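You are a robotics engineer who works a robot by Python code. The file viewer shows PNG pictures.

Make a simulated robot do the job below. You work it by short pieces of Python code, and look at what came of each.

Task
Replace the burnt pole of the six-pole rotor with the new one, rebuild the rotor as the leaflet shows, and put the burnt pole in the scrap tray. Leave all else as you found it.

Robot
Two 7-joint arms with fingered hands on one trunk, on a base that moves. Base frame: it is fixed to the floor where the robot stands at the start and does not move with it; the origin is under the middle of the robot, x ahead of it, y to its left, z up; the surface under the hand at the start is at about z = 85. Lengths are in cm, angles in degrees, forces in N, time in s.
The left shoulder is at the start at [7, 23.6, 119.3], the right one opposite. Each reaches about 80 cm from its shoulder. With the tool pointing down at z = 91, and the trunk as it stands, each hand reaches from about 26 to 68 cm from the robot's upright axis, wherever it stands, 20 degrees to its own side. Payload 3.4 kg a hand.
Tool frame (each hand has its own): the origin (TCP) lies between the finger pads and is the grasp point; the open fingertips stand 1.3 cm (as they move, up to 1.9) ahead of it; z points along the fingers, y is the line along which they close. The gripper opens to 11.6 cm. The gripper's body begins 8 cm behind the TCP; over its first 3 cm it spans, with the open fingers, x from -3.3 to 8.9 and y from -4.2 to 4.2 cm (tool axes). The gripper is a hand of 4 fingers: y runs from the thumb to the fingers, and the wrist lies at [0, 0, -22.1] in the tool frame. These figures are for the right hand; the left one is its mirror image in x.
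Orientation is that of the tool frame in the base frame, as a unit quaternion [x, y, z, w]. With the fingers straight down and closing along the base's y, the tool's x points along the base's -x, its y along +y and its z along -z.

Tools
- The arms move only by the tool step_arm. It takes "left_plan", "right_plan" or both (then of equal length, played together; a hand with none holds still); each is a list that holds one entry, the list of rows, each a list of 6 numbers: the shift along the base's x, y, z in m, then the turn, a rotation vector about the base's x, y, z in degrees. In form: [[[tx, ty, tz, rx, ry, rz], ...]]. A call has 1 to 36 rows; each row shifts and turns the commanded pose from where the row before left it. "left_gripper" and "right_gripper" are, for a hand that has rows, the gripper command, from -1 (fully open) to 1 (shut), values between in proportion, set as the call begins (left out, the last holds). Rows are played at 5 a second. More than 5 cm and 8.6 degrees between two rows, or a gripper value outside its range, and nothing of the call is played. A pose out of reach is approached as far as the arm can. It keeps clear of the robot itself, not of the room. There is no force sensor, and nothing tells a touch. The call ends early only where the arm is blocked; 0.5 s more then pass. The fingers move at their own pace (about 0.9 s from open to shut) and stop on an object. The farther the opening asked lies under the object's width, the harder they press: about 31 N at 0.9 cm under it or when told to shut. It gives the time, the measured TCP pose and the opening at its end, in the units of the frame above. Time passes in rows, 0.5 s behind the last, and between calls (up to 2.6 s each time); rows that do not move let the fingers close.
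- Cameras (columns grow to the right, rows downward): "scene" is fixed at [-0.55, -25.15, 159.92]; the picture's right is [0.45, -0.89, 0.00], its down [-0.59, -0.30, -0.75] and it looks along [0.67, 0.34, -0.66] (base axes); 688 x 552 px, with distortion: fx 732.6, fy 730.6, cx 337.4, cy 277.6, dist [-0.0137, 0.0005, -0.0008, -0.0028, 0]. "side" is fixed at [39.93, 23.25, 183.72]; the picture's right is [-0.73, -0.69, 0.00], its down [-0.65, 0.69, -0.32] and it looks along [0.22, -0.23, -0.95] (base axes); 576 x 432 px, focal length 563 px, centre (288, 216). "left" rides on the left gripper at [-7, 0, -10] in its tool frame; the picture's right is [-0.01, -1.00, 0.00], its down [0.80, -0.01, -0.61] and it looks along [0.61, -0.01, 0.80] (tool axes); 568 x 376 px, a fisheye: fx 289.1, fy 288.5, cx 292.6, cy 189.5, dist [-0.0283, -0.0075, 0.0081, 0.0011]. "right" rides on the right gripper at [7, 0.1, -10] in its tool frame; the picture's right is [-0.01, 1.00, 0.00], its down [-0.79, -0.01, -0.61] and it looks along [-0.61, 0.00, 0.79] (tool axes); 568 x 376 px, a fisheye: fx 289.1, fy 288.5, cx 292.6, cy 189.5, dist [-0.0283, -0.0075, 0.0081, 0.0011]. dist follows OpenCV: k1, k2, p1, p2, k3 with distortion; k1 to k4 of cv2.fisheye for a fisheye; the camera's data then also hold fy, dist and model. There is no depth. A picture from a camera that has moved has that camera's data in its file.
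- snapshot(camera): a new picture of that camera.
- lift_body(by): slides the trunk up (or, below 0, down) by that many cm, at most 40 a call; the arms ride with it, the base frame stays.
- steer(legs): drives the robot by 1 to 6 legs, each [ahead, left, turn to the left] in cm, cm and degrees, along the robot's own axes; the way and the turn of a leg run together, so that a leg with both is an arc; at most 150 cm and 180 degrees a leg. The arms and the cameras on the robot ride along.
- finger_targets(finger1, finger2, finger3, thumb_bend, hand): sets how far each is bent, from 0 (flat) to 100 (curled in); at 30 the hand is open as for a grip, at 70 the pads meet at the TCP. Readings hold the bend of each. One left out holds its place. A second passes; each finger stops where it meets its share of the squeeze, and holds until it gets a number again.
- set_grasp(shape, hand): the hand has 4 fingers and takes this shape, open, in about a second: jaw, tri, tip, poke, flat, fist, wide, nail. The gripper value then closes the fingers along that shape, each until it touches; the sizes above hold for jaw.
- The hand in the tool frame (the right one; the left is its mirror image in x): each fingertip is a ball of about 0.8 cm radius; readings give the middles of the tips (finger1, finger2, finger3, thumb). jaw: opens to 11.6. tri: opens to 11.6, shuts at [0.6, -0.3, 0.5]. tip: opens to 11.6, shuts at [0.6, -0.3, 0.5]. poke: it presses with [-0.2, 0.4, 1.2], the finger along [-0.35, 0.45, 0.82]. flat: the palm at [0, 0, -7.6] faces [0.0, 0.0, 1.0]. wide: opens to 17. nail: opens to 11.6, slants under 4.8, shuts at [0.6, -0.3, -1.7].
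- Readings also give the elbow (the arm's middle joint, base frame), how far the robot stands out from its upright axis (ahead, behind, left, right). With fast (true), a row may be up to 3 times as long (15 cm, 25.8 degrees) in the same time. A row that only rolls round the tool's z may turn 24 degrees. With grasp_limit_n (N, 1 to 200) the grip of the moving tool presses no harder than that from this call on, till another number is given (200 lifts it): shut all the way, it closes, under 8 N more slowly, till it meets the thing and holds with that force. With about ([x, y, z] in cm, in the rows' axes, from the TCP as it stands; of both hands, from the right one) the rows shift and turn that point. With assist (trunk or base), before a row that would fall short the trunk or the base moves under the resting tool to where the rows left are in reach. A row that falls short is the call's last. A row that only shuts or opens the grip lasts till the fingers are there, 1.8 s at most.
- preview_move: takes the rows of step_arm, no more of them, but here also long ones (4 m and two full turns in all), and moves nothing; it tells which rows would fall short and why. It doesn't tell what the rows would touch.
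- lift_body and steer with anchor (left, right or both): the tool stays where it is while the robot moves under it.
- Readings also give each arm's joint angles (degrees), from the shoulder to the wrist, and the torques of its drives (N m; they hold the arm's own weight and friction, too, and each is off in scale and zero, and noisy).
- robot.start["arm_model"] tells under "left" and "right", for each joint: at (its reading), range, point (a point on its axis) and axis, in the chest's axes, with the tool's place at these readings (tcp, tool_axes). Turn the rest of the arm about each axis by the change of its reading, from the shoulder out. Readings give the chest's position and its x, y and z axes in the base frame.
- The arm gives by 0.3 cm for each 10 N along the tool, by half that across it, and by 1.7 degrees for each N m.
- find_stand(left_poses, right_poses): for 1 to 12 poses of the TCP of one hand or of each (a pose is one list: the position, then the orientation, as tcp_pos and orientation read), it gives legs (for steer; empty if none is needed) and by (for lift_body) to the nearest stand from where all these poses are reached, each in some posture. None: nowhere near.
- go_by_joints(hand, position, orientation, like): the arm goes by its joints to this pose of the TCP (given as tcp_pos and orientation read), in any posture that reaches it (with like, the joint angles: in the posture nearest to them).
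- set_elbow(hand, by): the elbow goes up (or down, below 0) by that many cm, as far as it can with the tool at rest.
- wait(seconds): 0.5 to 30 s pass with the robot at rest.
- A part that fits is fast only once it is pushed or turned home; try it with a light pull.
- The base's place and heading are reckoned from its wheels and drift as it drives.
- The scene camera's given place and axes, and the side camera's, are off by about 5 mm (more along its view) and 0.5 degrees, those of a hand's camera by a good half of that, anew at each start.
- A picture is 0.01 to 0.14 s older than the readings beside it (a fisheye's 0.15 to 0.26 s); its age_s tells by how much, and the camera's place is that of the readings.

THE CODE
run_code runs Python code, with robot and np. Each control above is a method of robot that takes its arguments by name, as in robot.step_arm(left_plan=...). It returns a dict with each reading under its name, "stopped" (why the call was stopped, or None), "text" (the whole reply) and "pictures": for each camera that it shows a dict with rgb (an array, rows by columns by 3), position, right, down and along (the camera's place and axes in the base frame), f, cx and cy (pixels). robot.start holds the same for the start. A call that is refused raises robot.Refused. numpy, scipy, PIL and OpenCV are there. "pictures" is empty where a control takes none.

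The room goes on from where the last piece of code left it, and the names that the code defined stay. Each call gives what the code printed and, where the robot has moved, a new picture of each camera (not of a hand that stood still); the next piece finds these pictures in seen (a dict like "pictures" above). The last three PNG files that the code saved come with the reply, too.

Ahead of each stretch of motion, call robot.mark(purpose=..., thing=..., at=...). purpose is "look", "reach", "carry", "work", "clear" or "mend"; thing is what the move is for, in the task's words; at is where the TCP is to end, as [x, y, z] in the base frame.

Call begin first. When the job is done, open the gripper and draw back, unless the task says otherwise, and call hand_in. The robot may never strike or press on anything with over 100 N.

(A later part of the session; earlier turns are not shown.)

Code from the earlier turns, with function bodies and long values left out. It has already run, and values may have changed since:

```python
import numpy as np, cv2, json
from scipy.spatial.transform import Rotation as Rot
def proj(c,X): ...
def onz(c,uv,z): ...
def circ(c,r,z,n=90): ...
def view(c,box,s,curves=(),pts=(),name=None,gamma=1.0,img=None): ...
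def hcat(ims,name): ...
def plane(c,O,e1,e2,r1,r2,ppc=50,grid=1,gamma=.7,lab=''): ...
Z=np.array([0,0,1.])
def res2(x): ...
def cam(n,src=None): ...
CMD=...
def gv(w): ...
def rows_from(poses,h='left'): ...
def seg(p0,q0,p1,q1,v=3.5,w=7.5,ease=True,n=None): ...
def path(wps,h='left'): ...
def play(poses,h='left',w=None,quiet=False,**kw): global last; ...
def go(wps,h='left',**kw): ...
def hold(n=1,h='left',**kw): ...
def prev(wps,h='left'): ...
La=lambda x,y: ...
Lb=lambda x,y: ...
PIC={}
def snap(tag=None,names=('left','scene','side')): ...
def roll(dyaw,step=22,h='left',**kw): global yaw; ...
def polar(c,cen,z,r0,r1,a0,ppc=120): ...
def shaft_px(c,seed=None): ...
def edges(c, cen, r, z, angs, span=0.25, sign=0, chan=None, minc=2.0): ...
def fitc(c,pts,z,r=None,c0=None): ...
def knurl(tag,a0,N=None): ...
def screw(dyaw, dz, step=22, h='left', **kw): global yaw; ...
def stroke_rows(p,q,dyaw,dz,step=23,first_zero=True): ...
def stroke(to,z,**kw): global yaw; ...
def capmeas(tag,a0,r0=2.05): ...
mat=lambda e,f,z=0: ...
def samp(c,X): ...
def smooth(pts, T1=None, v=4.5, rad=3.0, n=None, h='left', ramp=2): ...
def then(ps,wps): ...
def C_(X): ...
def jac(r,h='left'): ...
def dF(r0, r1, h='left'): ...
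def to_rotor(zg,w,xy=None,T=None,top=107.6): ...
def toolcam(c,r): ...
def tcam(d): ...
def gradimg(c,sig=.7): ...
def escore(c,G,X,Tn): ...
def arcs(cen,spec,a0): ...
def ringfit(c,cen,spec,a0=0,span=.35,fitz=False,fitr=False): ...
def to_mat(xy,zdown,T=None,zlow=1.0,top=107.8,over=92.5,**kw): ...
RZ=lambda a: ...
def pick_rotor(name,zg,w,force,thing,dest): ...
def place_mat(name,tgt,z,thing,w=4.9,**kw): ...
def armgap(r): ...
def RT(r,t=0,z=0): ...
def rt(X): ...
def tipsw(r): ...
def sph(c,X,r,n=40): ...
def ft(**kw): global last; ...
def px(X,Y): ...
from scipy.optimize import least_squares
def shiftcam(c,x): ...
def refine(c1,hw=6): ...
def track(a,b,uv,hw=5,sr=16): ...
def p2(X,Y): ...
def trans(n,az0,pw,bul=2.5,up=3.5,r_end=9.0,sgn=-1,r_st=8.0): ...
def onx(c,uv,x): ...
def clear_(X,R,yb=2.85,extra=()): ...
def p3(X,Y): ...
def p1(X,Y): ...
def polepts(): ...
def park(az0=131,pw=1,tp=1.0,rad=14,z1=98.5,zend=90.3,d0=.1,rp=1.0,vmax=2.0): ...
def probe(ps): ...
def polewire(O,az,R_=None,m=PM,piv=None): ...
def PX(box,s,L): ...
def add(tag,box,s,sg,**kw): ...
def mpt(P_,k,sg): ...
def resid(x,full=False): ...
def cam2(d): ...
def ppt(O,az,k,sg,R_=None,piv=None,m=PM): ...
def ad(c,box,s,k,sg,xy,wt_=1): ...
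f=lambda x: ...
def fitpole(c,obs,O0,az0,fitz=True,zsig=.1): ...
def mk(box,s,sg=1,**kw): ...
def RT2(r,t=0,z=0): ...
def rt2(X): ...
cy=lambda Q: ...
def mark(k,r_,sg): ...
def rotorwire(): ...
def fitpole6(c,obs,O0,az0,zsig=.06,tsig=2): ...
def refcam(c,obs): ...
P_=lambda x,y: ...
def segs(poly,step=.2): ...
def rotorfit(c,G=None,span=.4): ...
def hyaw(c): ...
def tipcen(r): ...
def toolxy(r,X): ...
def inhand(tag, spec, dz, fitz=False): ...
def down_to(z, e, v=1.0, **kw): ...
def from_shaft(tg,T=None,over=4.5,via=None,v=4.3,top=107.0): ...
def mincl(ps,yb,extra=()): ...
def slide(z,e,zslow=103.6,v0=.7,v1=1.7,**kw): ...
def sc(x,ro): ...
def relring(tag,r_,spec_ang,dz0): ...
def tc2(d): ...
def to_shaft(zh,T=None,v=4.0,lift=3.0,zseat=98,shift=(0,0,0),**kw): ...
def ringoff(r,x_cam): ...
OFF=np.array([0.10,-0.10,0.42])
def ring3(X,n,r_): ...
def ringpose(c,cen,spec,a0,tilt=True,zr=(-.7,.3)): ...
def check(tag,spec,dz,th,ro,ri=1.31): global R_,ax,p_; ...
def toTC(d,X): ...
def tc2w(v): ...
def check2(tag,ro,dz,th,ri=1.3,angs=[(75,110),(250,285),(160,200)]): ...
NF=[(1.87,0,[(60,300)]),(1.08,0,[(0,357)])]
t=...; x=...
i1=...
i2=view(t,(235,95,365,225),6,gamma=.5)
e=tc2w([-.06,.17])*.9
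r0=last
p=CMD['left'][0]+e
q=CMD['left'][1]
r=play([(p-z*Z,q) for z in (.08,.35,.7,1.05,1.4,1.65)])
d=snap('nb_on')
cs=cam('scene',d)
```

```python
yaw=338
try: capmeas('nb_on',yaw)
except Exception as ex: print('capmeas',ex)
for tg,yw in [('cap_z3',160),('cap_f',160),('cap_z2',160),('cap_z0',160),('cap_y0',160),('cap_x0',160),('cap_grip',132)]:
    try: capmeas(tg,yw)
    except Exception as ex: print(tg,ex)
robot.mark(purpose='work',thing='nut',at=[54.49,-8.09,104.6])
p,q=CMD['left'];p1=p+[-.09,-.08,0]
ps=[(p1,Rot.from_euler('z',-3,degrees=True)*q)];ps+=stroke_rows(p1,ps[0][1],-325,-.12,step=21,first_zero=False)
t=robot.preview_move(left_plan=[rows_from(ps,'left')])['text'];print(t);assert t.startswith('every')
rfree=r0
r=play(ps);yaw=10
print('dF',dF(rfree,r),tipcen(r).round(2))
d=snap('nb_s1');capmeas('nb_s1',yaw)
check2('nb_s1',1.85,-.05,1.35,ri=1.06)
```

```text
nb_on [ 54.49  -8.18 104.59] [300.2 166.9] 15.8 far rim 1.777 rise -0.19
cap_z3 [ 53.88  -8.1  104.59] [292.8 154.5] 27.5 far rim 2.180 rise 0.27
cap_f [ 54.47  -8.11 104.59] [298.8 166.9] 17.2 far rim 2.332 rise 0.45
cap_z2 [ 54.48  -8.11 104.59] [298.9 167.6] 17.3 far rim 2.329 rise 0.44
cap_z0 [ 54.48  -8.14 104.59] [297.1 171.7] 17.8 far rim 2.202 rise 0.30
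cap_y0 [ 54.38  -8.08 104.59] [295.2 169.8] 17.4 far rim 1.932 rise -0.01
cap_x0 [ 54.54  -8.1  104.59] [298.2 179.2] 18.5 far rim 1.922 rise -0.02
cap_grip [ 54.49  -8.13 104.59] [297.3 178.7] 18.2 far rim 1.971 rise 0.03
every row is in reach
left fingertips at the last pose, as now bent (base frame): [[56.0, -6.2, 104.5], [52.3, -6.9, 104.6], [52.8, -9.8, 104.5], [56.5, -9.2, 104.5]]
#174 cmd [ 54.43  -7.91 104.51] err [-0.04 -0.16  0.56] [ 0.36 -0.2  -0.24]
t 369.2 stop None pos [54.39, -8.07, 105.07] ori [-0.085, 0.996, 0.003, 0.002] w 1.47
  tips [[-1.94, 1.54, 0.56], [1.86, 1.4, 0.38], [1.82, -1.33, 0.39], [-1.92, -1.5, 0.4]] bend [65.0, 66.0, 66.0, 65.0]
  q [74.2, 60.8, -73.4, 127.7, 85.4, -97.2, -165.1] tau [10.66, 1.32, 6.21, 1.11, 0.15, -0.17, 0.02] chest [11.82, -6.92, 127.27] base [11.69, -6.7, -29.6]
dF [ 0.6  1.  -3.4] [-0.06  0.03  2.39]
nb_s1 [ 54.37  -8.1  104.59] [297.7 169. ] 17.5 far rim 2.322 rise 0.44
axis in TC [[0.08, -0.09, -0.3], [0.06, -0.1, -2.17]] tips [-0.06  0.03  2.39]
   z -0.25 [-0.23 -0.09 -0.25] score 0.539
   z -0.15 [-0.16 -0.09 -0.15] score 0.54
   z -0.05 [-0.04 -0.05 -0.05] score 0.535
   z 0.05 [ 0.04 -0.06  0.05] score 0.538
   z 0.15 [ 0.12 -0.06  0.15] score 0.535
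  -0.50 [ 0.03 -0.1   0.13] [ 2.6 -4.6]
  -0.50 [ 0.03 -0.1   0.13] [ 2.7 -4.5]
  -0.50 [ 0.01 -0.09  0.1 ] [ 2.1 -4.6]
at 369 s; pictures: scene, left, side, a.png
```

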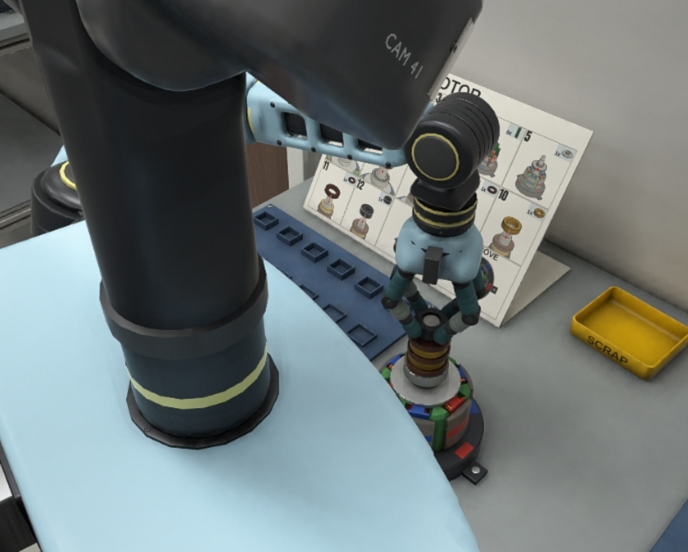

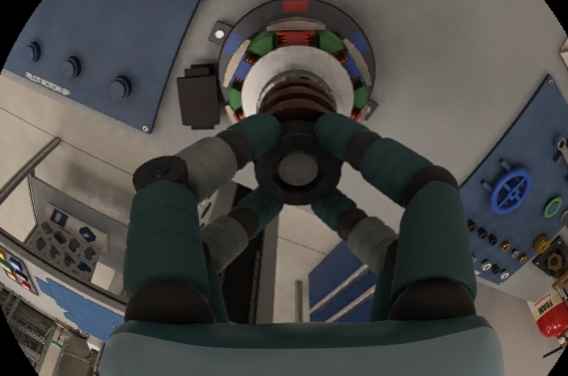

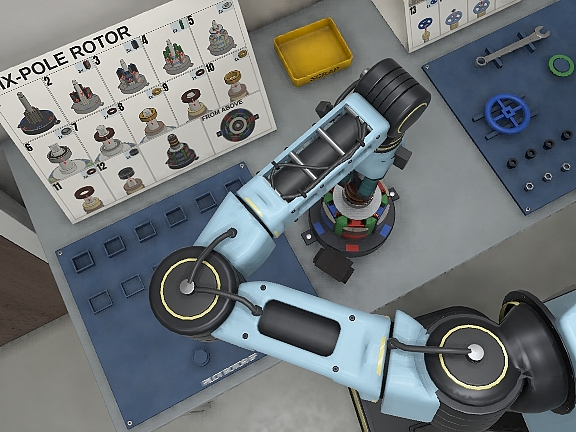

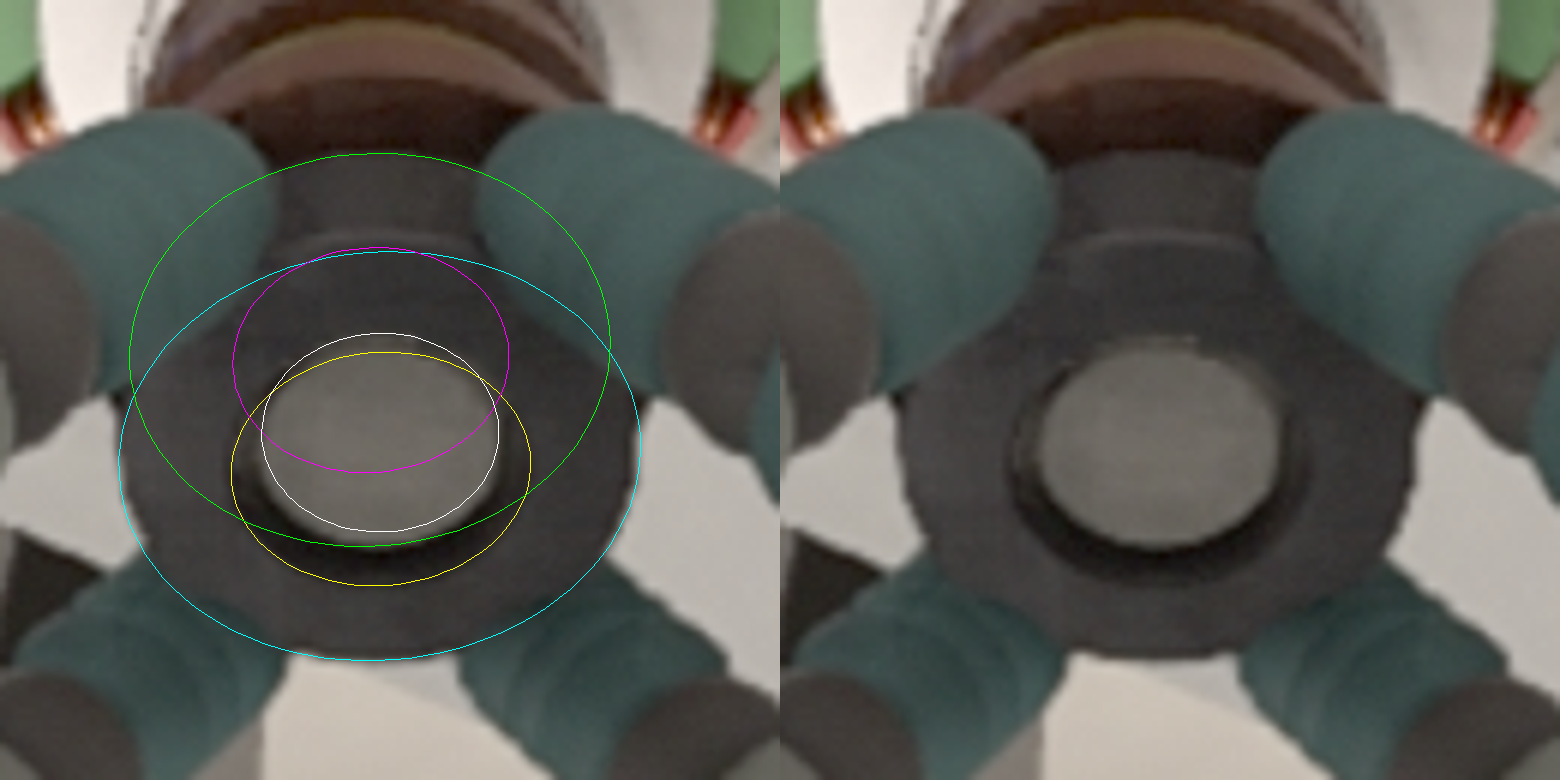

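```python
def windback(to=338,dz=0.,e=(0,0,0),w=3.4):
    global yaw
    p,q=CMD['left'];D=to-yaw;n=int(np.ceil(D/23.5));wts=np.ones(n+1);wts[0]=wts[-1]=.5;s=np.cumsum(wts)/wts.sum()
    ps=[(p.copy(),q)]
    if dz or np.any(e):
        p1=p+np.array(e)+dz*Z;ps+=[(p1,Rot.from_euler('z',8,degrees=True)*q)];n=int(np.ceil((D-8)/23.5));wts=np.ones(n);wts[-1]=.6
        if (D-8)/wts.sum()>23.8: wts=np.r_[1,wts]
        ps+=[(p1,Rot.from_euler('z',8+(D-8)*t,degrees=True)*q) for t in np.cumsum(wts)/wts.sum()]
    else: ps+=[(p.copy(),Rot.from_euler('z',D*t,degrees=True)*q) for t in s]
    r=play(ps,w=w);yaw=to;return r
r=windback();rfree=r
d=snap('nb_w1');capmeas('nb_w1',yaw)
c=cam2(d);a=rotorfit(c);print('axis in TC',toTC(d,[a+104.87*Z]).round(2))
r=stroke(10,CMD['left'][0][2]-.11,w=0,grasp_limit_n=15)
print('dF',dF(rfree,r),tipcen(r).round(2))
d=snap('nb_s2');capmeas('nb_s2',yaw)
hcat([view(tc2(PIC[t]),(235,95,365,225),4,gamma=.6) for t in ['nb_s1','nb_w1','nb_s2']],'a.png')
```

```text
#175 cmd [ 54.43  -7.91 104.51] err [ 0.13 -0.    0.44] [ 0.2  -0.16 -0.01]
t 374.0 stop None pos [54.56, -7.91, 104.95] ori [0.191, 0.982, 0.002, 0.001] w 3.42
  tips [[-1.85, 2.44, 0.54], [1.9, 2.57, 0.49], [1.86, -2.54, 0.49], [-1.89, -2.5, 0.5]] bend [58.0, 58.0, 58.0, 58.0]
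  q [67.8, 60.1, -66.4, 127.8, 83.6, -100.1, 162.4] tau [11.18, 0.54, 6.99, 1.99, 0.23, 0.14, 0.08] chest [12.01, -7.01, 127.23] base [11.69, -6.7, -29.6]
nb_w1 [ 54.47  -8.06 104.59] [300.9 170.8] 17.8 far rim 2.319 rise 0.43
axis in TC [[ 0.06 -0.21 -0.05]]
#176 cmd [ 54.43  -7.91 104.4 ] err [-0.08 -0.09  0.26] [ 0.47 -0.07  0.1 ]
t 379.3 stop None pos [54.35, -8.0, 104.66] ori [-0.088, 0.996, 0.004, 0.001] w 1.77
  tips [[-1.92, 1.44, 0.39], [1.92, 1.46, 0.51], [1.87, -1.4, 0.37], [-1.94, -1.61, 0.44]] bend [66.0, 67.0, 65.0, 64.0]
  q [74.1, 60.8, -73.2, 127.8, 85.6, -97.3, -164.8] tau [12.42, -0.17, 8.33, 2.47, 0.68, 0.84, 0.05] chest [12.01, -6.81, 126.96] base [11.69, -6.7, -29.6]
dF [-1.9 -2.7  4.2] [-0.04 -0.03  2.41]
nb_s2 [ 54.6   -8.06 104.59] [299.8 174. ] 17.8 far rim 2.257 rise 0.36
at 379 s; pictures: scene, left, side, a.png
```

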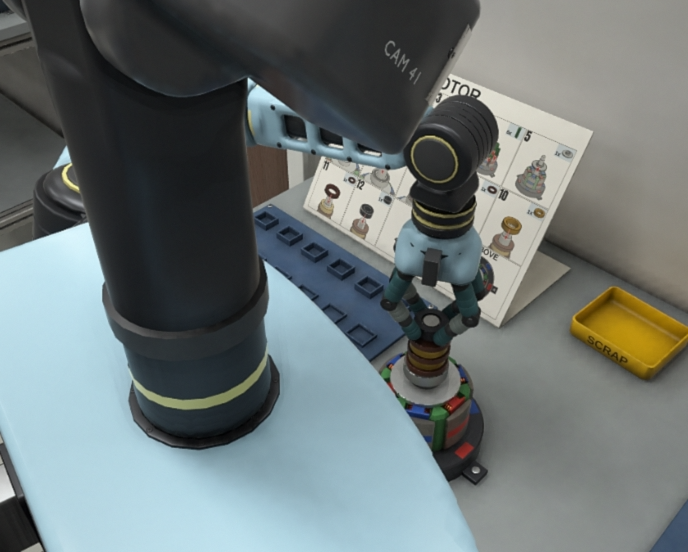

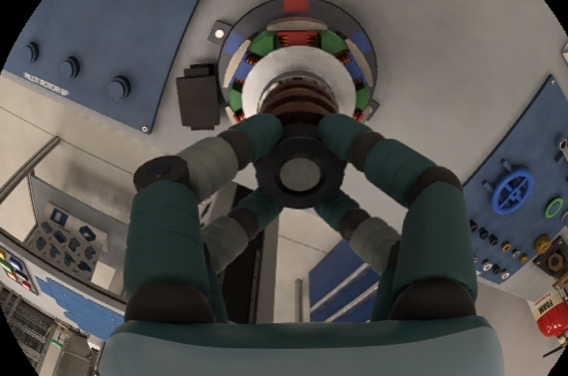

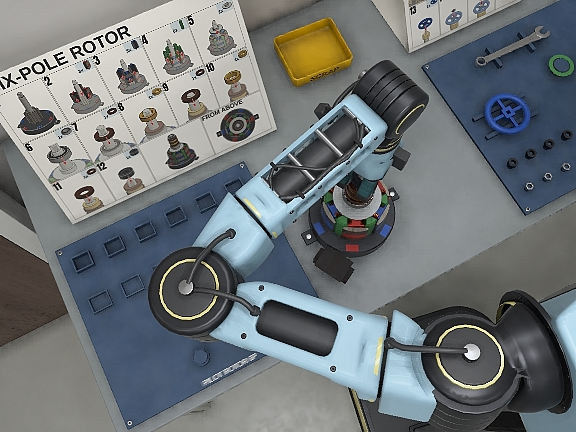

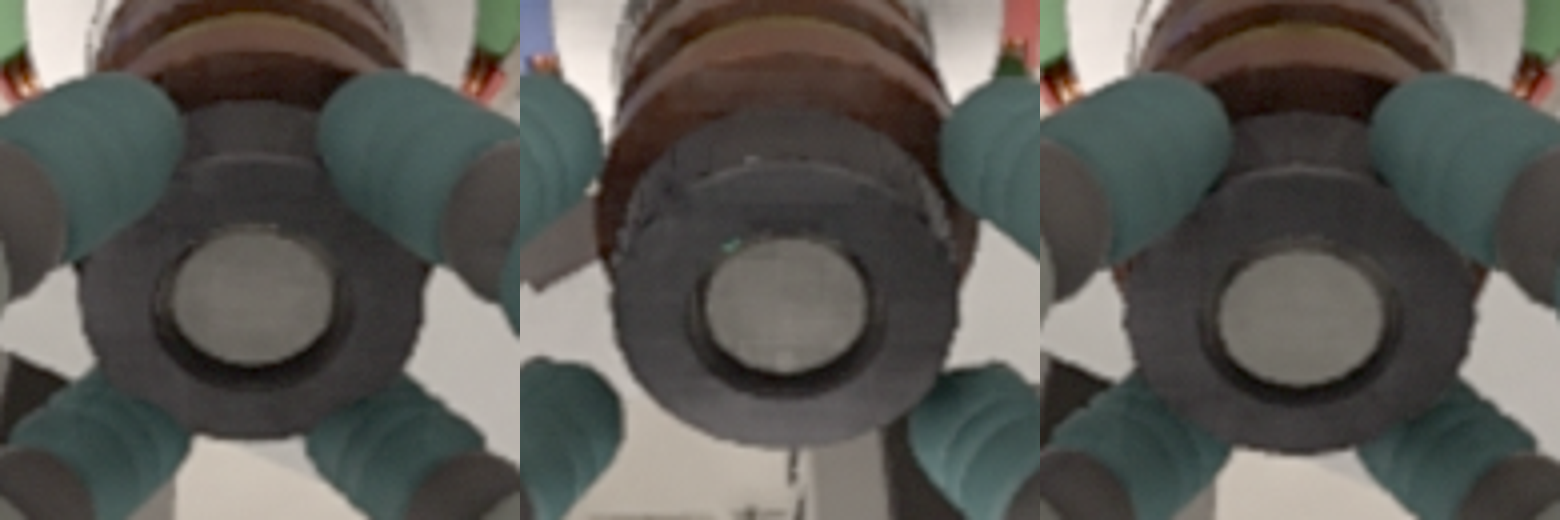

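```python
r=windback(dz=.17,e=(0,-.04,0));rfree=r
d=snap('nb_w2');capmeas('nb_w2',yaw)
c=cam2(d);a=rotorfit(c);print('axis in TC',toTC(d,[a+104.87*Z]).round(2))
r=stroke(10,CMD['left'][0][2]-.11,w=0,grasp_limit_n=15)
print('dF',dF(rfree,r),tipcen(r).round(2))
d=snap('nb_s3');capmeas('nb_s3',yaw)
hcat([view(tc2(PIC[t]),(235,95,365,225),4,gamma=.6) for t in ['nb_s2','nb_w2','nb_s3']],'a.png')
```

```text
#177 cmd [ 54.43  -7.95 104.57] err [-0.03 -0.15  0.41] [ 0.41 -0.31  0.1 ]
t 383.8 stop None pos [54.4, -8.1, 104.98] ori [0.19, 0.982, 0.004, 0.002] w 3.58
  tips [[-1.95, 2.51, 0.5], [1.94, 2.46, 0.39], [1.91, -2.49, 0.51], [-1.83, -2.62, 0.39]] bend [58.0, 58.0, 58.0, 57.0]
  q [67.9, 59.8, -66.3, 128.0, 83.5, -100.3, 163.0] tau [12.17, 0.34, 6.81, 2.04, 0.33, 0.13, 0.08] chest [11.91, -7.0, 127.36] base [11.69, -6.7, -29.6]
nb_w2 [ 54.48  -8.1  104.59] [297.2 169.7] 17.8 far rim 2.231 rise 0.33
axis in TC [[ 0.12 -0.02 -0.07]]
#178 cmd [ 54.43  -7.95 104.46] err [-0.07 -0.05  0.35] [ 0.23  0.02 -0.48]
t 388.4 stop None pos [54.36, -8.0, 104.81] ori [-0.083, 0.997, 0.002, 0.0] w 1.83
  tips [[-1.96, 1.6, 0.34], [1.87, 1.41, 0.29], [1.94, -1.39, 0.44], [-1.91, -1.59, 0.42]] bend [64.0, 66.0, 66.0, 63.0]
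  q [74.7, 60.9, -74.0, 127.6, 85.8, -96.7, -165.4] tau [14.75, 1.15, 9.64, 0.41, -0.21, -0.01, 0.02] chest [11.9, -7.0, 127.32] base [11.68, -6.7, -29.6]
dF [3.2 0.4 7.6] [-0.08  0.01  2.42]
nb_s3 [ 54.41  -8.29 104.59] [297.1 171.6] 17.9 far rim 2.165 rise 0.26
at 388 s; pictures: scene, side, a.png
```

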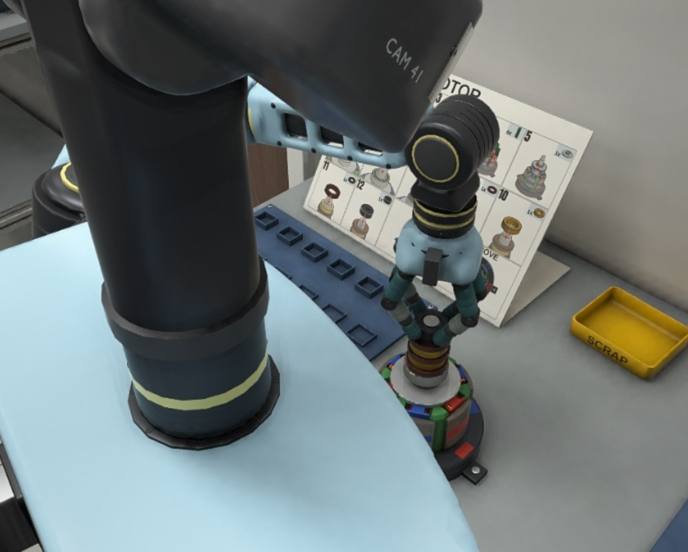

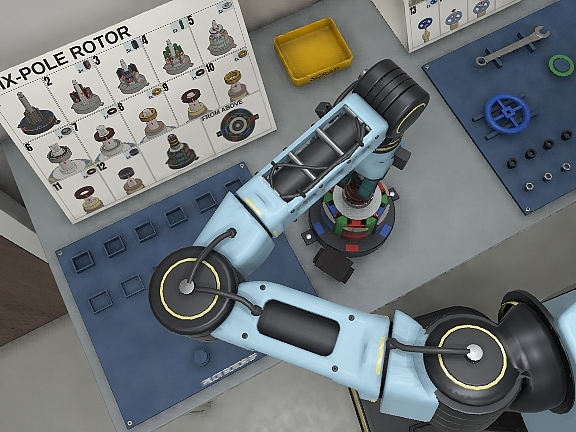

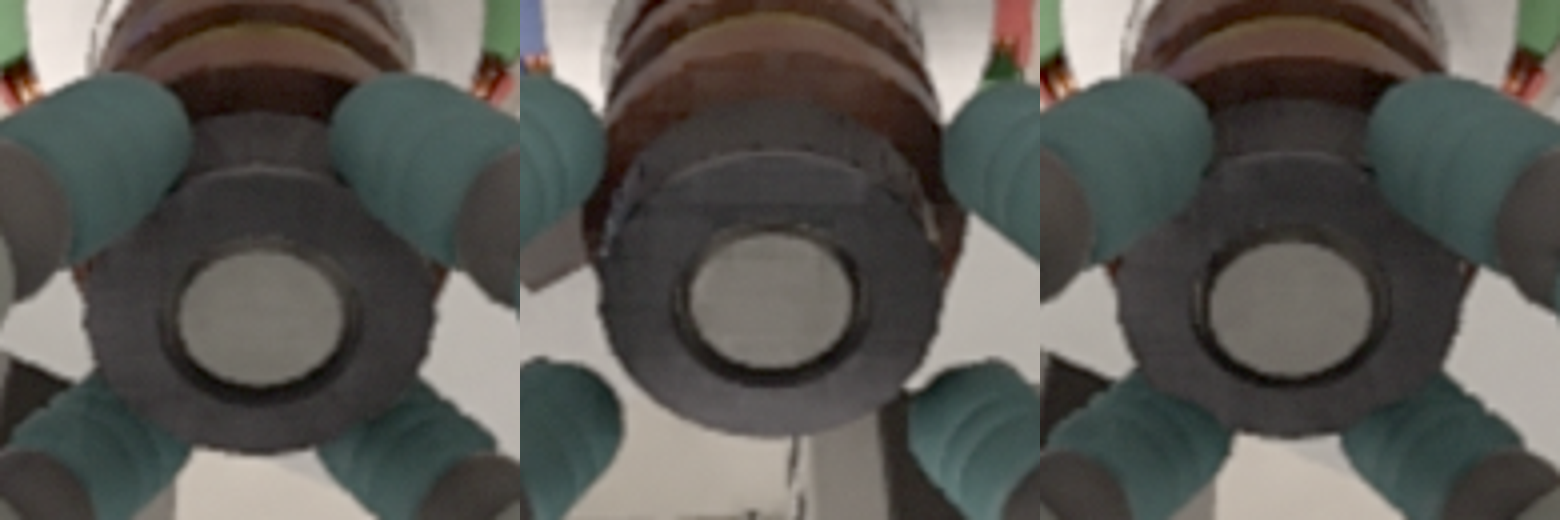

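```python
r=windback();rfree=r
d=snap('nb_w3');capmeas('nb_w3',yaw)
c=cam2(d);a=rotorfit(c);print('axis in TC',toTC(d,[a+104.87*Z]).round(2))
r=stroke(10,CMD['left'][0][2]-.14,w=0,grasp_limit_n=15)
print('dF',dF(rfree,r),tipcen(r).round(2))
d=snap('nb_s4');capmeas('nb_s4',yaw)
hcat([view(tc2(PIC[t]),(235,95,365,225),4,gamma=.6) for t in ['nb_w3','nb_s4','cap_grip']],'a.png')
```

```text
#179 cmd [ 54.43  -7.95 104.46] err [-0.17 -0.13  0.51] [ 0.23 -0.04 -0.15]
t 392.8 stop None pos [54.26, -8.08, 104.97] ori [0.192, 0.981, 0.002, 0.0] w 3.41
  tips [[-1.83, 2.51, 0.51], [1.88, 2.5, 0.43], [1.89, -2.47, 0.5], [-1.83, -2.54, 0.51]] bend [58.0, 58.0, 58.0, 58.0]
  q [66.4, 59.5, -65.7, 127.9, 82.7, -100.1, 162.7] tau [11.3, 0.52, 7.27, 1.4, 0.29, -0.09, 0.11] chest [12.03, -7.0, 127.6] base [11.69, -6.7, -29.6]
nb_w3 [ 54.52  -8.09 104.59] [294.7 170.5] 17.9 far rim 2.148 rise 0.24
axis in TC [[ 0.12  0.07 -0.01]]
#180 cmd [ 54.43  -7.95 104.32] err [-0.12 -0.14  0.39] [ 0.47 -0.07 -0.36]
t 397.4 stop None pos [54.31, -8.09, 104.71] ori [-0.084, 0.996, 0.004, 0.001] w 1.65
  tips [[-1.9, 1.68, 0.53], [1.92, 1.38, 0.42], [1.96, -1.41, 0.35], [-1.88, -1.5, 0.42]] bend [64.0, 66.0, 67.0, 64.0]
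  q [72.8, 60.5, -72.5, 127.7, 84.6, -97.3, -165.1] tau [13.1, 1.57, 8.12, 1.61, 0.15, -0.6, 0.0] chest [11.96, -6.9, 127.41] base [11.68, -6.7, -29.6]
dF [0.8 2.4 5. ] [-0.08  0.04  2.42]
nb_s4 [ 54.63  -8.19 104.59] [295.8 172.1] 18.1 far rim 2.024 rise 0.09
at 397 s; pictures: scene, side, a.png
```

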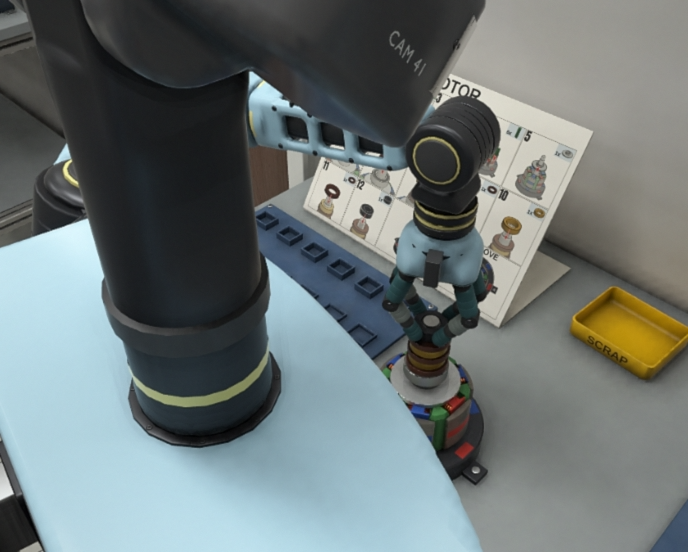

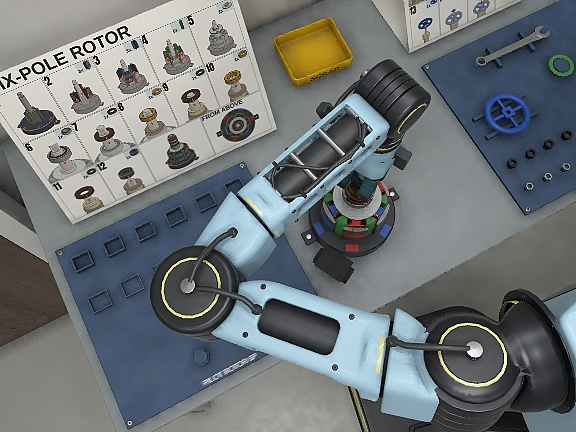

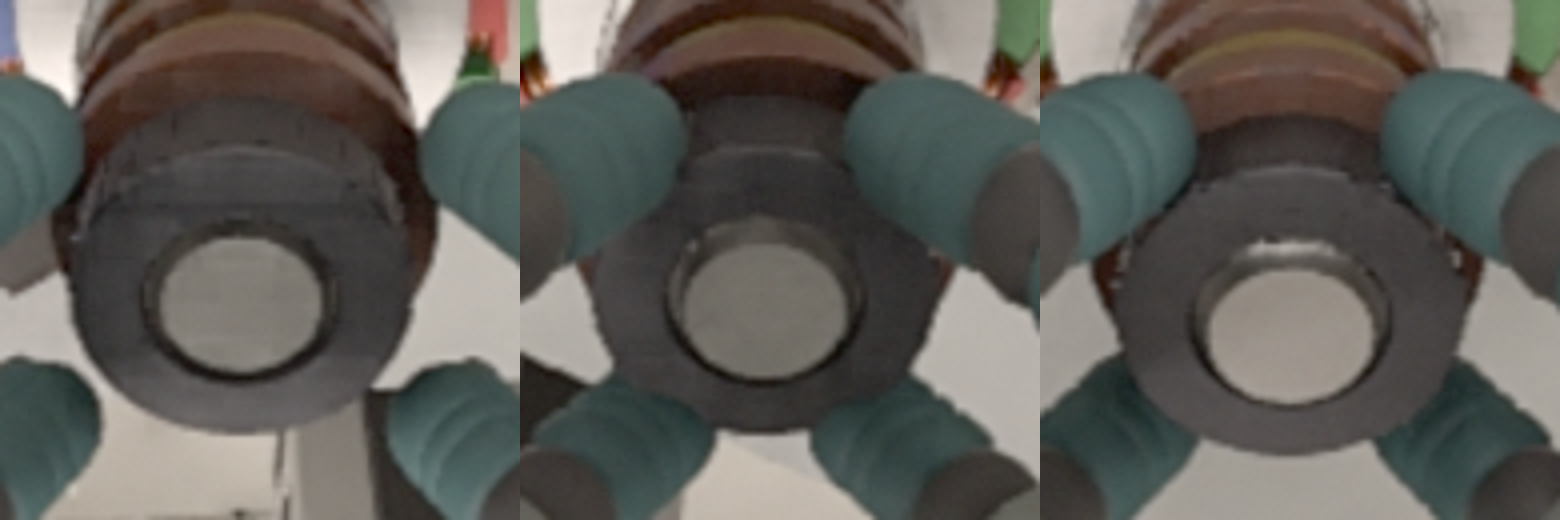

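```python
r=windback();rfree=r
d=snap('nb_w4');capmeas('nb_w4',yaw)
c=cam2(d);a=rotorfit(c);print('axis in TC',toTC(d,[a+104.87*Z]).round(2))
r=stroke(338-190,CMD['left'][0][2]-.06,w=0,grasp_limit_n=20)
def t7():
    return np.mean([robot.preview_move(left_plan=[[[0,0,0,0,0,0]]]).get('left_joint torques',[np.nan]*7)[6] for _ in range(1)])
print('dF',dF(rfree,r),tipcen(r).round(2),'t7',r['left_joint torques'][6])
d=snap('nb_s5');capmeas('nb_s5',yaw)
s=robot.snapshot(camera='left');print([k for k in s.keys()])
hcat([view(tc2(PIC[t]),(235,95,365,225),4,gamma=.6) for t in ['nb_w4','nb_s5','cap_grip']],'a.png')
```

```text
#181 cmd [ 54.43  -7.95 104.32] err [ 0.06 -0.06  0.49] [ 0.2  -0.16 -0.15]
t 401.8 stop None pos [54.49, -8.01, 104.81] ori [0.192, 0.981, 0.002, 0.001] w 3.49
  tips [[-1.82, 2.59, 0.51], [1.91, 2.65, 0.39], [1.95, -2.45, 0.41], [-1.8, -2.48, 0.47]] bend [58.0, 58.0, 58.0, 58.0]
  q [66.9, 59.7, -66.2, 127.7, 82.8, -99.8, 162.4] tau [11.5, 0.97, 7.17, 1.59, 0.39, 0.18, 0.09] chest [12.01, -6.95, 127.46] base [11.69, -6.7, -29.6]
nb_w4 [ 54.56  -8.14 104.59] [296.9 174.2] 17.9 far rim 2.023 rise 0.09
axis in TC [[-0.02 -0.08  0.09]]
#182 cmd [ 54.43  -7.95 104.26] err [ 0.31 -0.39  0.07] [-0.33  0.09  1.04]
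t 405.2 stop None pos [54.74, -8.34, 104.33] ori [0.964, -0.267, 0.0, 0.003] w 1.03
  tips [[-1.89, 1.65, 0.41], [1.92, 0.22, 0.02], [1.94, -1.01, 0.13], [-2.68, -0.58, 0.15]] bend [64.0, 74.0, 70.0, 69.0]
  q [69.9, 60.6, -69.7, 127.9, 83.6, -97.5, -26.1] tau [11.89, -0.22, 6.18, 6.05, 3.01, -2.33, -0.49] chest [12.24, -7.27, 127.4] base [11.7, -6.72, -29.6]
dF [-12.7  11.5  11.6] [-0.06  0.33  2.16] t7 -0.49
nb_s5 [ 54.51  -8.03 104.59] [301.6 170.2] 18.7 far rim 2.033 rise 0.10
['stopped', 'text', 'taken', 'pictures']
at 405 s; pictures: scene, left, side, a.png
```

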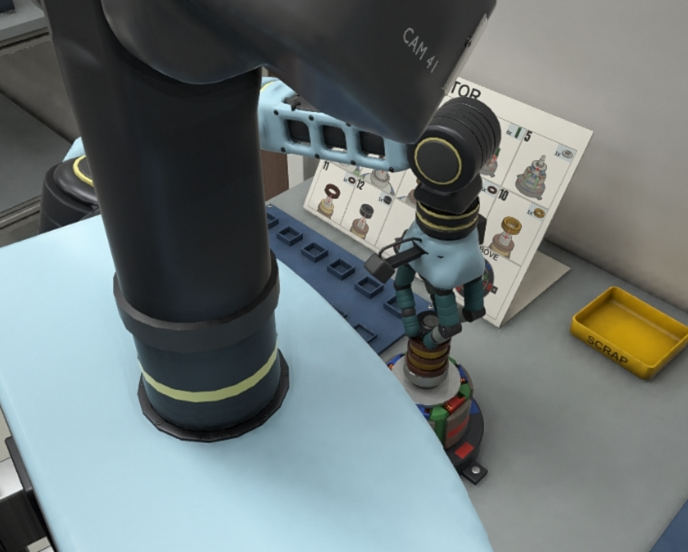

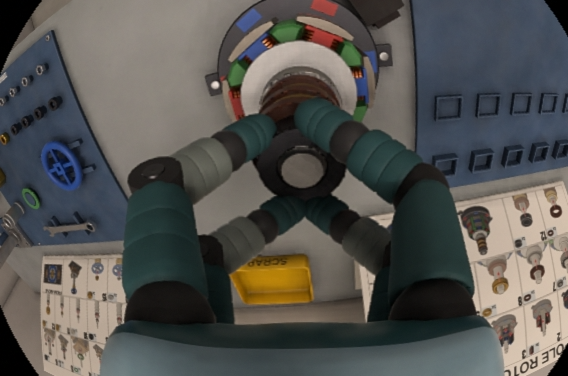

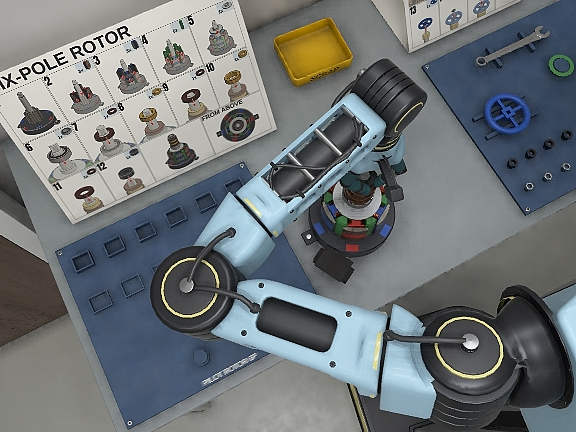

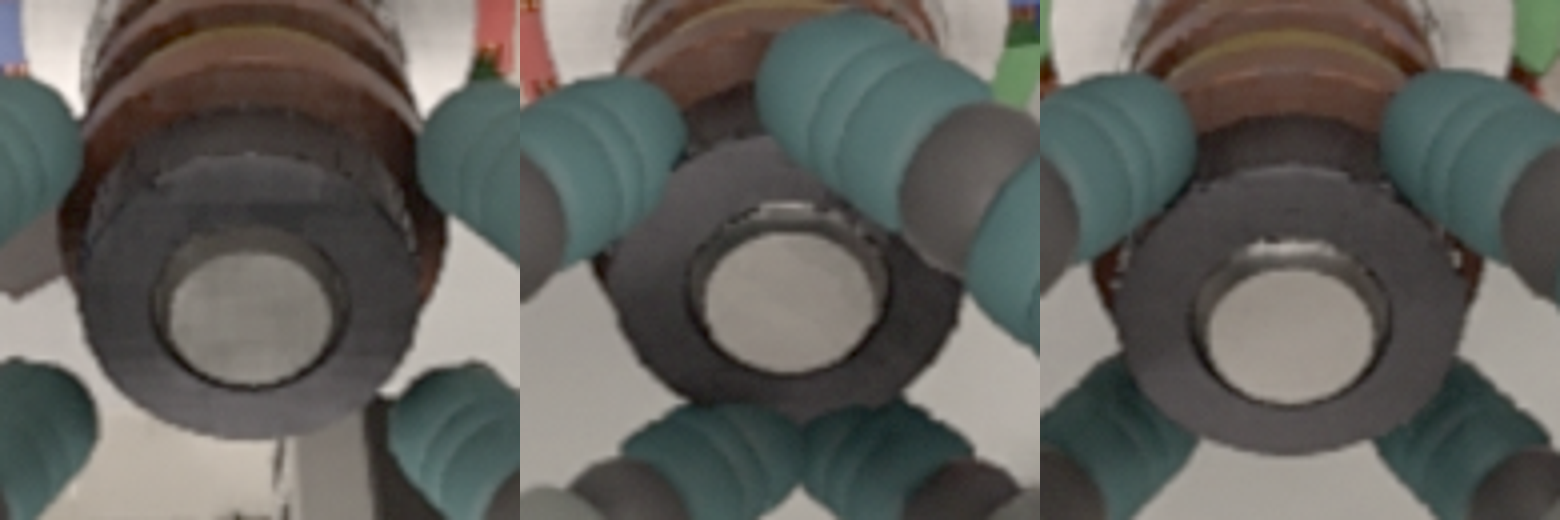

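```python
robot.mark(purpose='clear',thing='nut',at=[54.49,-8.09,104.7])
r=hold(1,w=4.6)
print('dF',dF(rfree,r))
d=snap('nb_rel');capmeas('nb_rel',yaw)
c=cam2(d);a=rotorfit(c);print('axis in TC',toTC(d,[a+104.87*Z]).round(2))
for tg in ['cap_rel','cap_w1','cap_u0','cap_v0','cap_x0','cap_y0']:
    cc_=cam2(PIC[tg]);print(tg,round(hyaw(cc_)));
    try: capmeas(tg,hyaw(cc_))
    except Exception as ex: print(ex)
hcat([view(tc2(PIC[t]),(235,95,365,225),4,gamma=.6) for t in ['nb_rel','cap_rel','cap_w1']],'a.png')
hcat([view(cam('scene',s),(400,300,460,365),12) for s in (robot.start['pictures'],d)],'b.png')
```

```text
#183 cmd [ 54.43  -7.95 104.26] err [-0.15 -0.2   0.53] [-0.08  0.14 -0.27]
t 406.8 stop None pos [54.28, -8.15, 104.79] ori [0.961, -0.278, -0.001, 0.001] w 4.67
  tips [[-1.94, 3.04, 0.37], [1.86, 3.09, 0.51], [1.87, -3.1, 0.46], [-1.91, -3.14, 0.54]] bend [54.0, 54.0, 54.0, 54.0]
  q [70.1, 60.4, -69.6, 127.8, 84.0, -98.1, -27.4] tau [12.13, 0.47, 7.09, 1.17, 0.32, -0.03, 0.17] chest [11.84, -6.96, 127.36] base [11.69, -6.7, -29.6]
dF [0.2 0.6 0.9]
nb_rel [ 54.65  -8.18 104.59] [300. 177.] 17.8 far rim 1.984 rise 0.05
axis in TC [[-0.16 -0.15  0.04]]
cap_rel 132
cap_rel [ 54.44  -8.23 104.59] [296.3 175.5] 17.9 far rim 1.985 rise 0.05
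cap_w1 -150
cap_w1 [ 54.47  -8.15 104.59] [295.9 181.9] 18.4 far rim 1.959 rise 0.02
cap_u0 -150
cap_u0 [ 54.5   -8.14 104.59] [297.  181.8] 18.4 far rim 1.976 rise 0.04
cap_v0 -138
cap_v0 [ 54.44  -8.14 104.59] [298.1 181. ] 18.5 far rim 1.999 rise 0.07
cap_x0 -26
cap_x0 [ 54.54  -8.1  104.59] [298.2 179.2] 18.5 far rim 2.036 rise 0.11
cap_y0 -150
cap_y0 [ 54.38  -8.08 104.59] [295.2 169.8] 17.4 far rim 1.971 rise 0.03
at 407 s; pictures: scene, left, side, a.png, b.png
```

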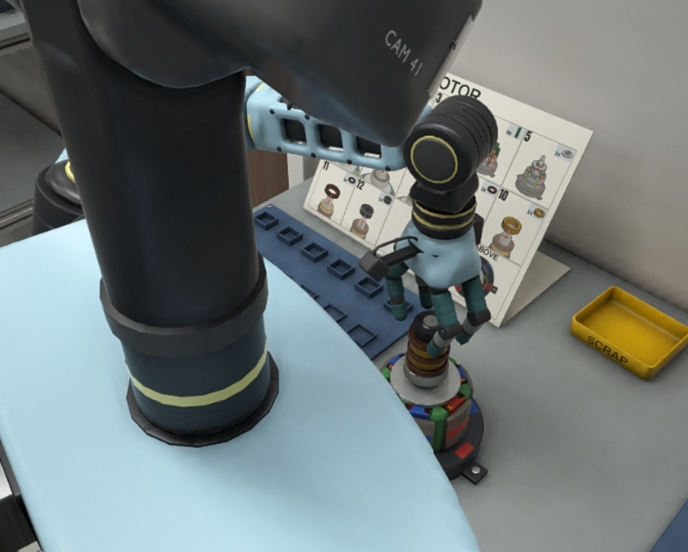

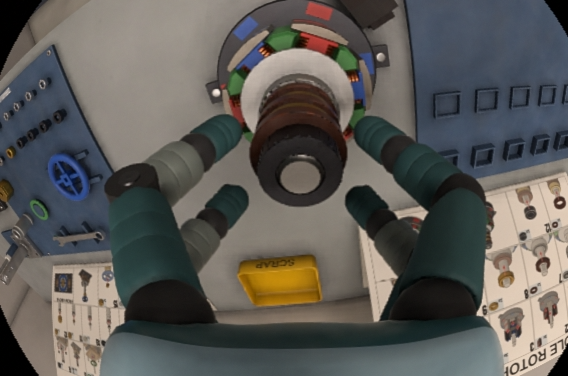

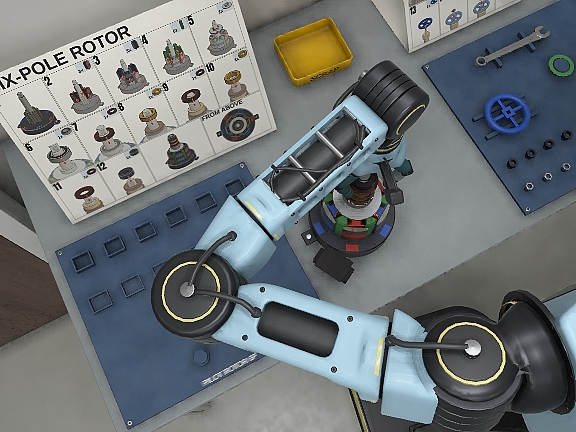

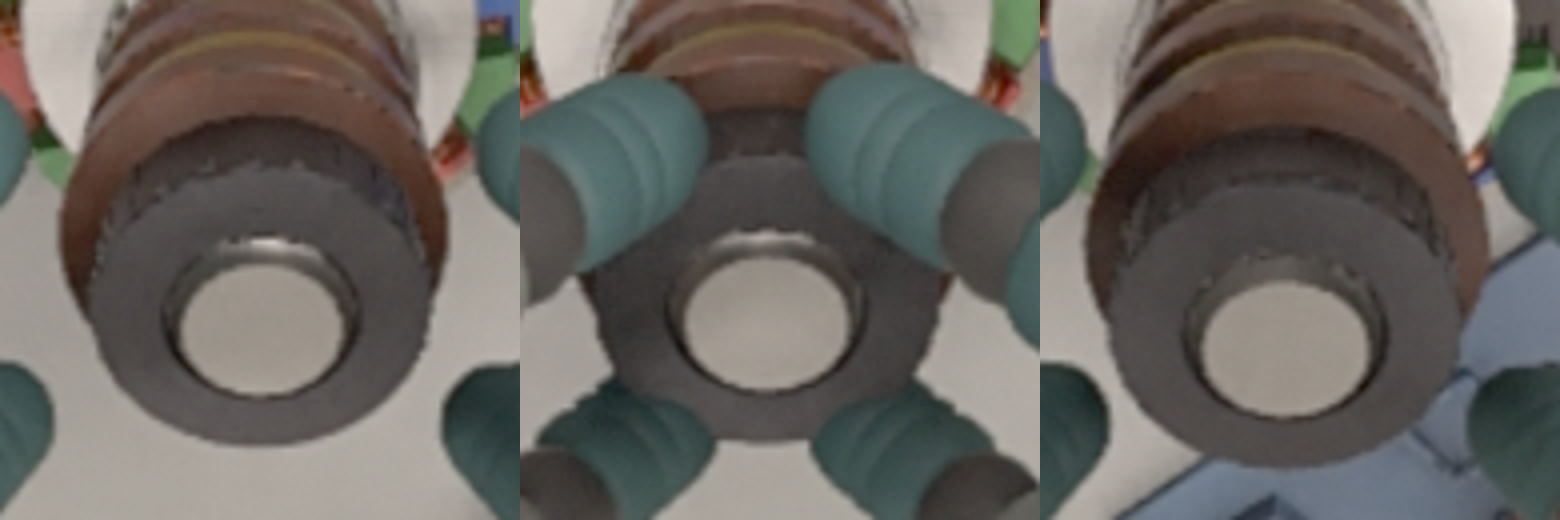

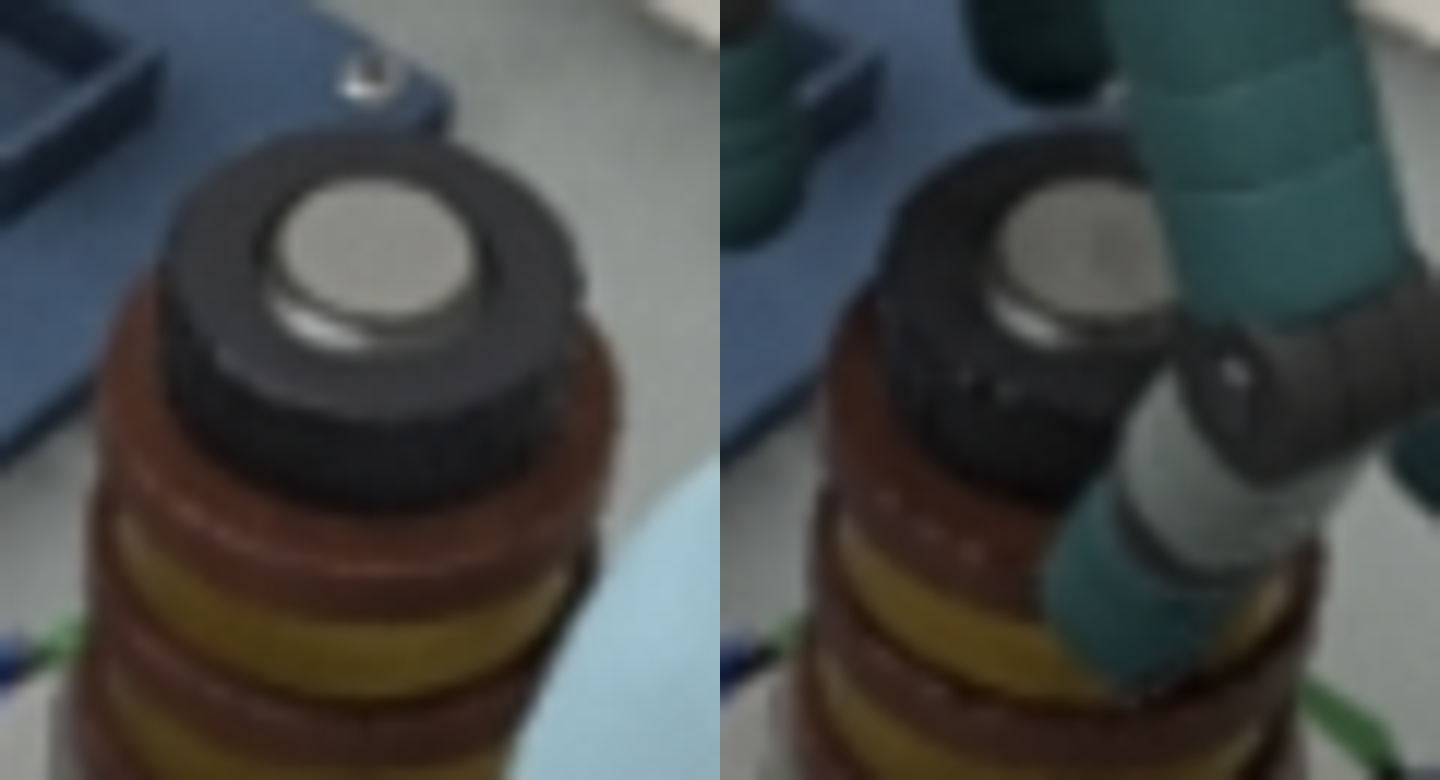

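```python
from scipy.ndimage import map_coordinates
def edge_pts(t,cen,r,z,angs,hw=.16,sign=0):
    # sub-pixel edge along radial lines in the plane z
    g=t['rgb'].astype(float).mean(2);out=[]
    for a in np.radians(angs):
        s=np.linspace(-hw,hw,65);X=np.c_[cen[0]+(r+s)*np.cos(a),cen[1]+(r+s)*np.sin(a),np.full(len(s),z)]
        p=proj(t,X);v=map_coordinates(g,[p[:,1],p[:,0]],order=3)
        dv=np.gradient(v)*(sign if sign else 1);dv=np.abs(dv) if not sign else dv
        i=np.argmax(dv);lo,hi=max(0,i-8),min(len(s),i+9);w=np.maximum(dv[lo:hi]-dv[i]*.4,0)
        out.append((w[:,None]*p[lo:hi]).sum(0)/w.sum())
    return np.array(out)
def prot(tag,show=False):
    t=tc2(PIC[tag]);uv,rad=shaft_px(cam('left',PIC[tag]))
    # shaft disc: centre for the radius 0.86
    z=0.1;cen=onz(t,uv,z)
    for it in range(3):
        P=edge_pts(t,cen,.86,z,np.r_[60:301:8.],.14,-1)
        def res(x): X=np.array([onz(t,p,x[2]) for p in P]);return np.linalg.norm(X[:,:2]-x[:2],axis=1)-.86
        x=least_squares(res,[cen[0],cen[1],z],loss='soft_l1',f_scale=.01).x;cen=x;z=x[2]
    out=[]
    Pf=edge_pts(t,cen,1.87,z-.37,np.r_[168:193:2.],.22,1)
    f=lambda dz:np.median(np.linalg.norm(np.array([onz(t,p,z+dz) for p in Pf])[:,:2]-cen[:2],axis=1))-1.87
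    from scipy.optimize import brentq
    dz=brentq(f,-1,.5)
    print(tag,'disc',cen.round(2),'nut top dz %.3f'%dz)
    return view(t,(255,125,345,215),5,gamma=.6,curves=[circ(cen,.86,z),circ(cen,1.87,z+dz),circ(cen,1.06,z+dz)])
for i in range(3): snap('nb_rel%d'%i,names=('left',))
ims=[]
for tg in ['cap_grip','cap_pull','cap_t0','cap_t1','cap_rel','cap_w1','cap_y0','cap_y1','cap_y2','cap_y3','cap_z0','cap_z1','cap_z2','nb_s1','nb_w1','nb_s2','nb_w2','nb_s3','nb_w3','nb_s4','nb_w4','nb_rel','nb_rel0','nb_rel1','nb_rel2']:
    try:
        im=prot(tg)
        if tg in('cap_grip','nb_w4','nb_rel'):ims.append(im)
    except Exception as ex: print(tg,'fail',ex)
hcat(ims,'a.png')
```

```text
cap_grip disc [-0.08 -0.06  0.38] nut top dz -0.262
cap_pull disc [-0.12 -0.06  0.21] nut top dz -0.235
cap_t0 disc [-0.11 -0.07  0.3 ] nut top dz -0.280
cap_t1 disc [-0.09 -0.08  0.38] nut top dz -0.273
cap_rel disc [-0.05 -0.02  0.19] nut top dz -0.266
cap_w1 disc [-0.16 -0.    0.52] nut top dz -0.270
cap_y0 disc [-0.1   0.02 -0.31] nut top dz -0.264
cap_y1 disc [-0.06 -0.05  0.17] nut top dz -0.293
cap_y2 disc [-0.12 -0.07  0.1 ] nut top dz -0.206
cap_y3 disc [-0.07 -0.07  0.05] nut top dz -0.153
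cap_z0 disc [-0.01 -0.06 -0.03] nut top dz -0.114
cap_z1 disc [-0.11 -0.1  -0.12] nut top dz -0.521
cap_z2 disc [ 0.04 -0.14 -0.28] nut top dz -0.458
nb_s1 disc [-0.   -0.09 -0.24] nut top dz -0.513
nb_w1 disc [-0.04 -0.23 -0.14] nut top dz -0.377
nb_s2 disc [-0.04 -0.16  0.11] nut top dz -0.539
nb_w2 disc [ 0.03 -0.07 -0.13] nut top dz -0.622
nb_s3 disc [ 0.03 -0.06  0.03] nut top dz -0.125
nb_w3 disc [ 0.04  0.04 -0.05] nut top dz -0.126
nb_s4 disc [0.06 0.01 0.11] nut top dz -0.198
nb_w4 disc [-0.08 -0.06  0.04] nut top dz -0.204
nb_rel disc [-0.2  -0.18  0.09] nut top dz -0.269
nb_rel0 disc [-0.2  -0.18  0.09] nut top dz -0.271
nb_rel1 disc [-0.21 -0.18  0.08] nut top dz -0.270
nb_rel2 disc [-0.2  -0.18  0.08] nut top dz -0.268
at 407 s; pictures: a.png
```

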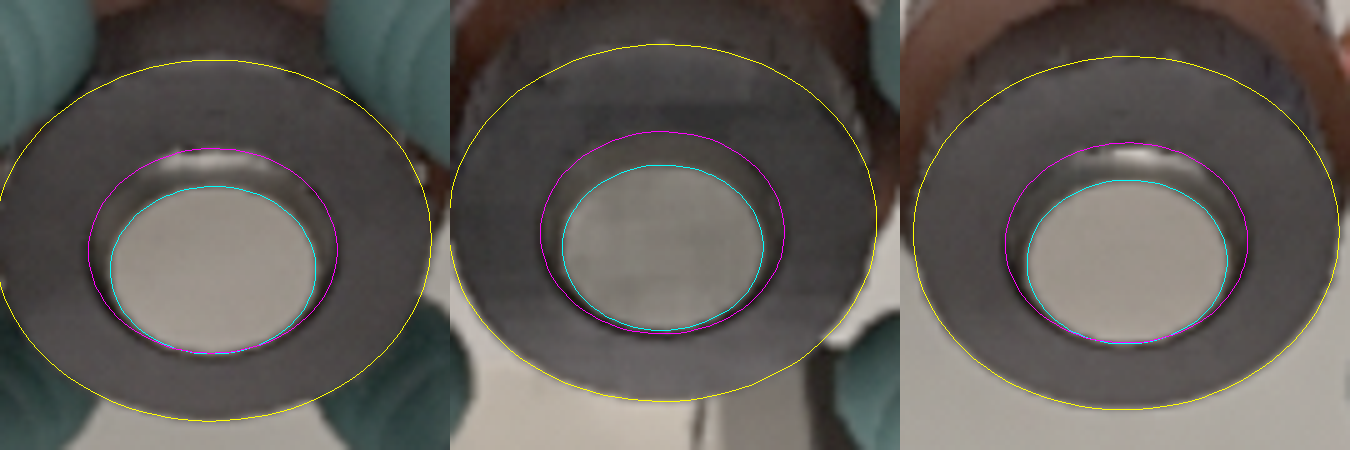

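```python
d=snap('bp3_0')
ims=[]
for tg in ['nb_s1','nb_s3','nb_over']:
    c=cam2(PIC[tg]);ims.append(plane(c,[0,0,88.4],[1,0,0],[0,1,0],(44,57),(-5,8),ppc=42,gamma=.5,lab=tg))
hcat(ims,'a.png')
cs=cam('side',d);plane(cs,[0,0,88.4],[1,0,0],[0,1,0],(40,62),(-8,12),ppc=45,gamma=.6).save('b.png')
c=cam2(PIC['nb_s3']);view(c,(150,30,270,160),8,gamma=.45,name='c.png')
```

```text
at 407 s; pictures: a.png, b.png, c.png
```

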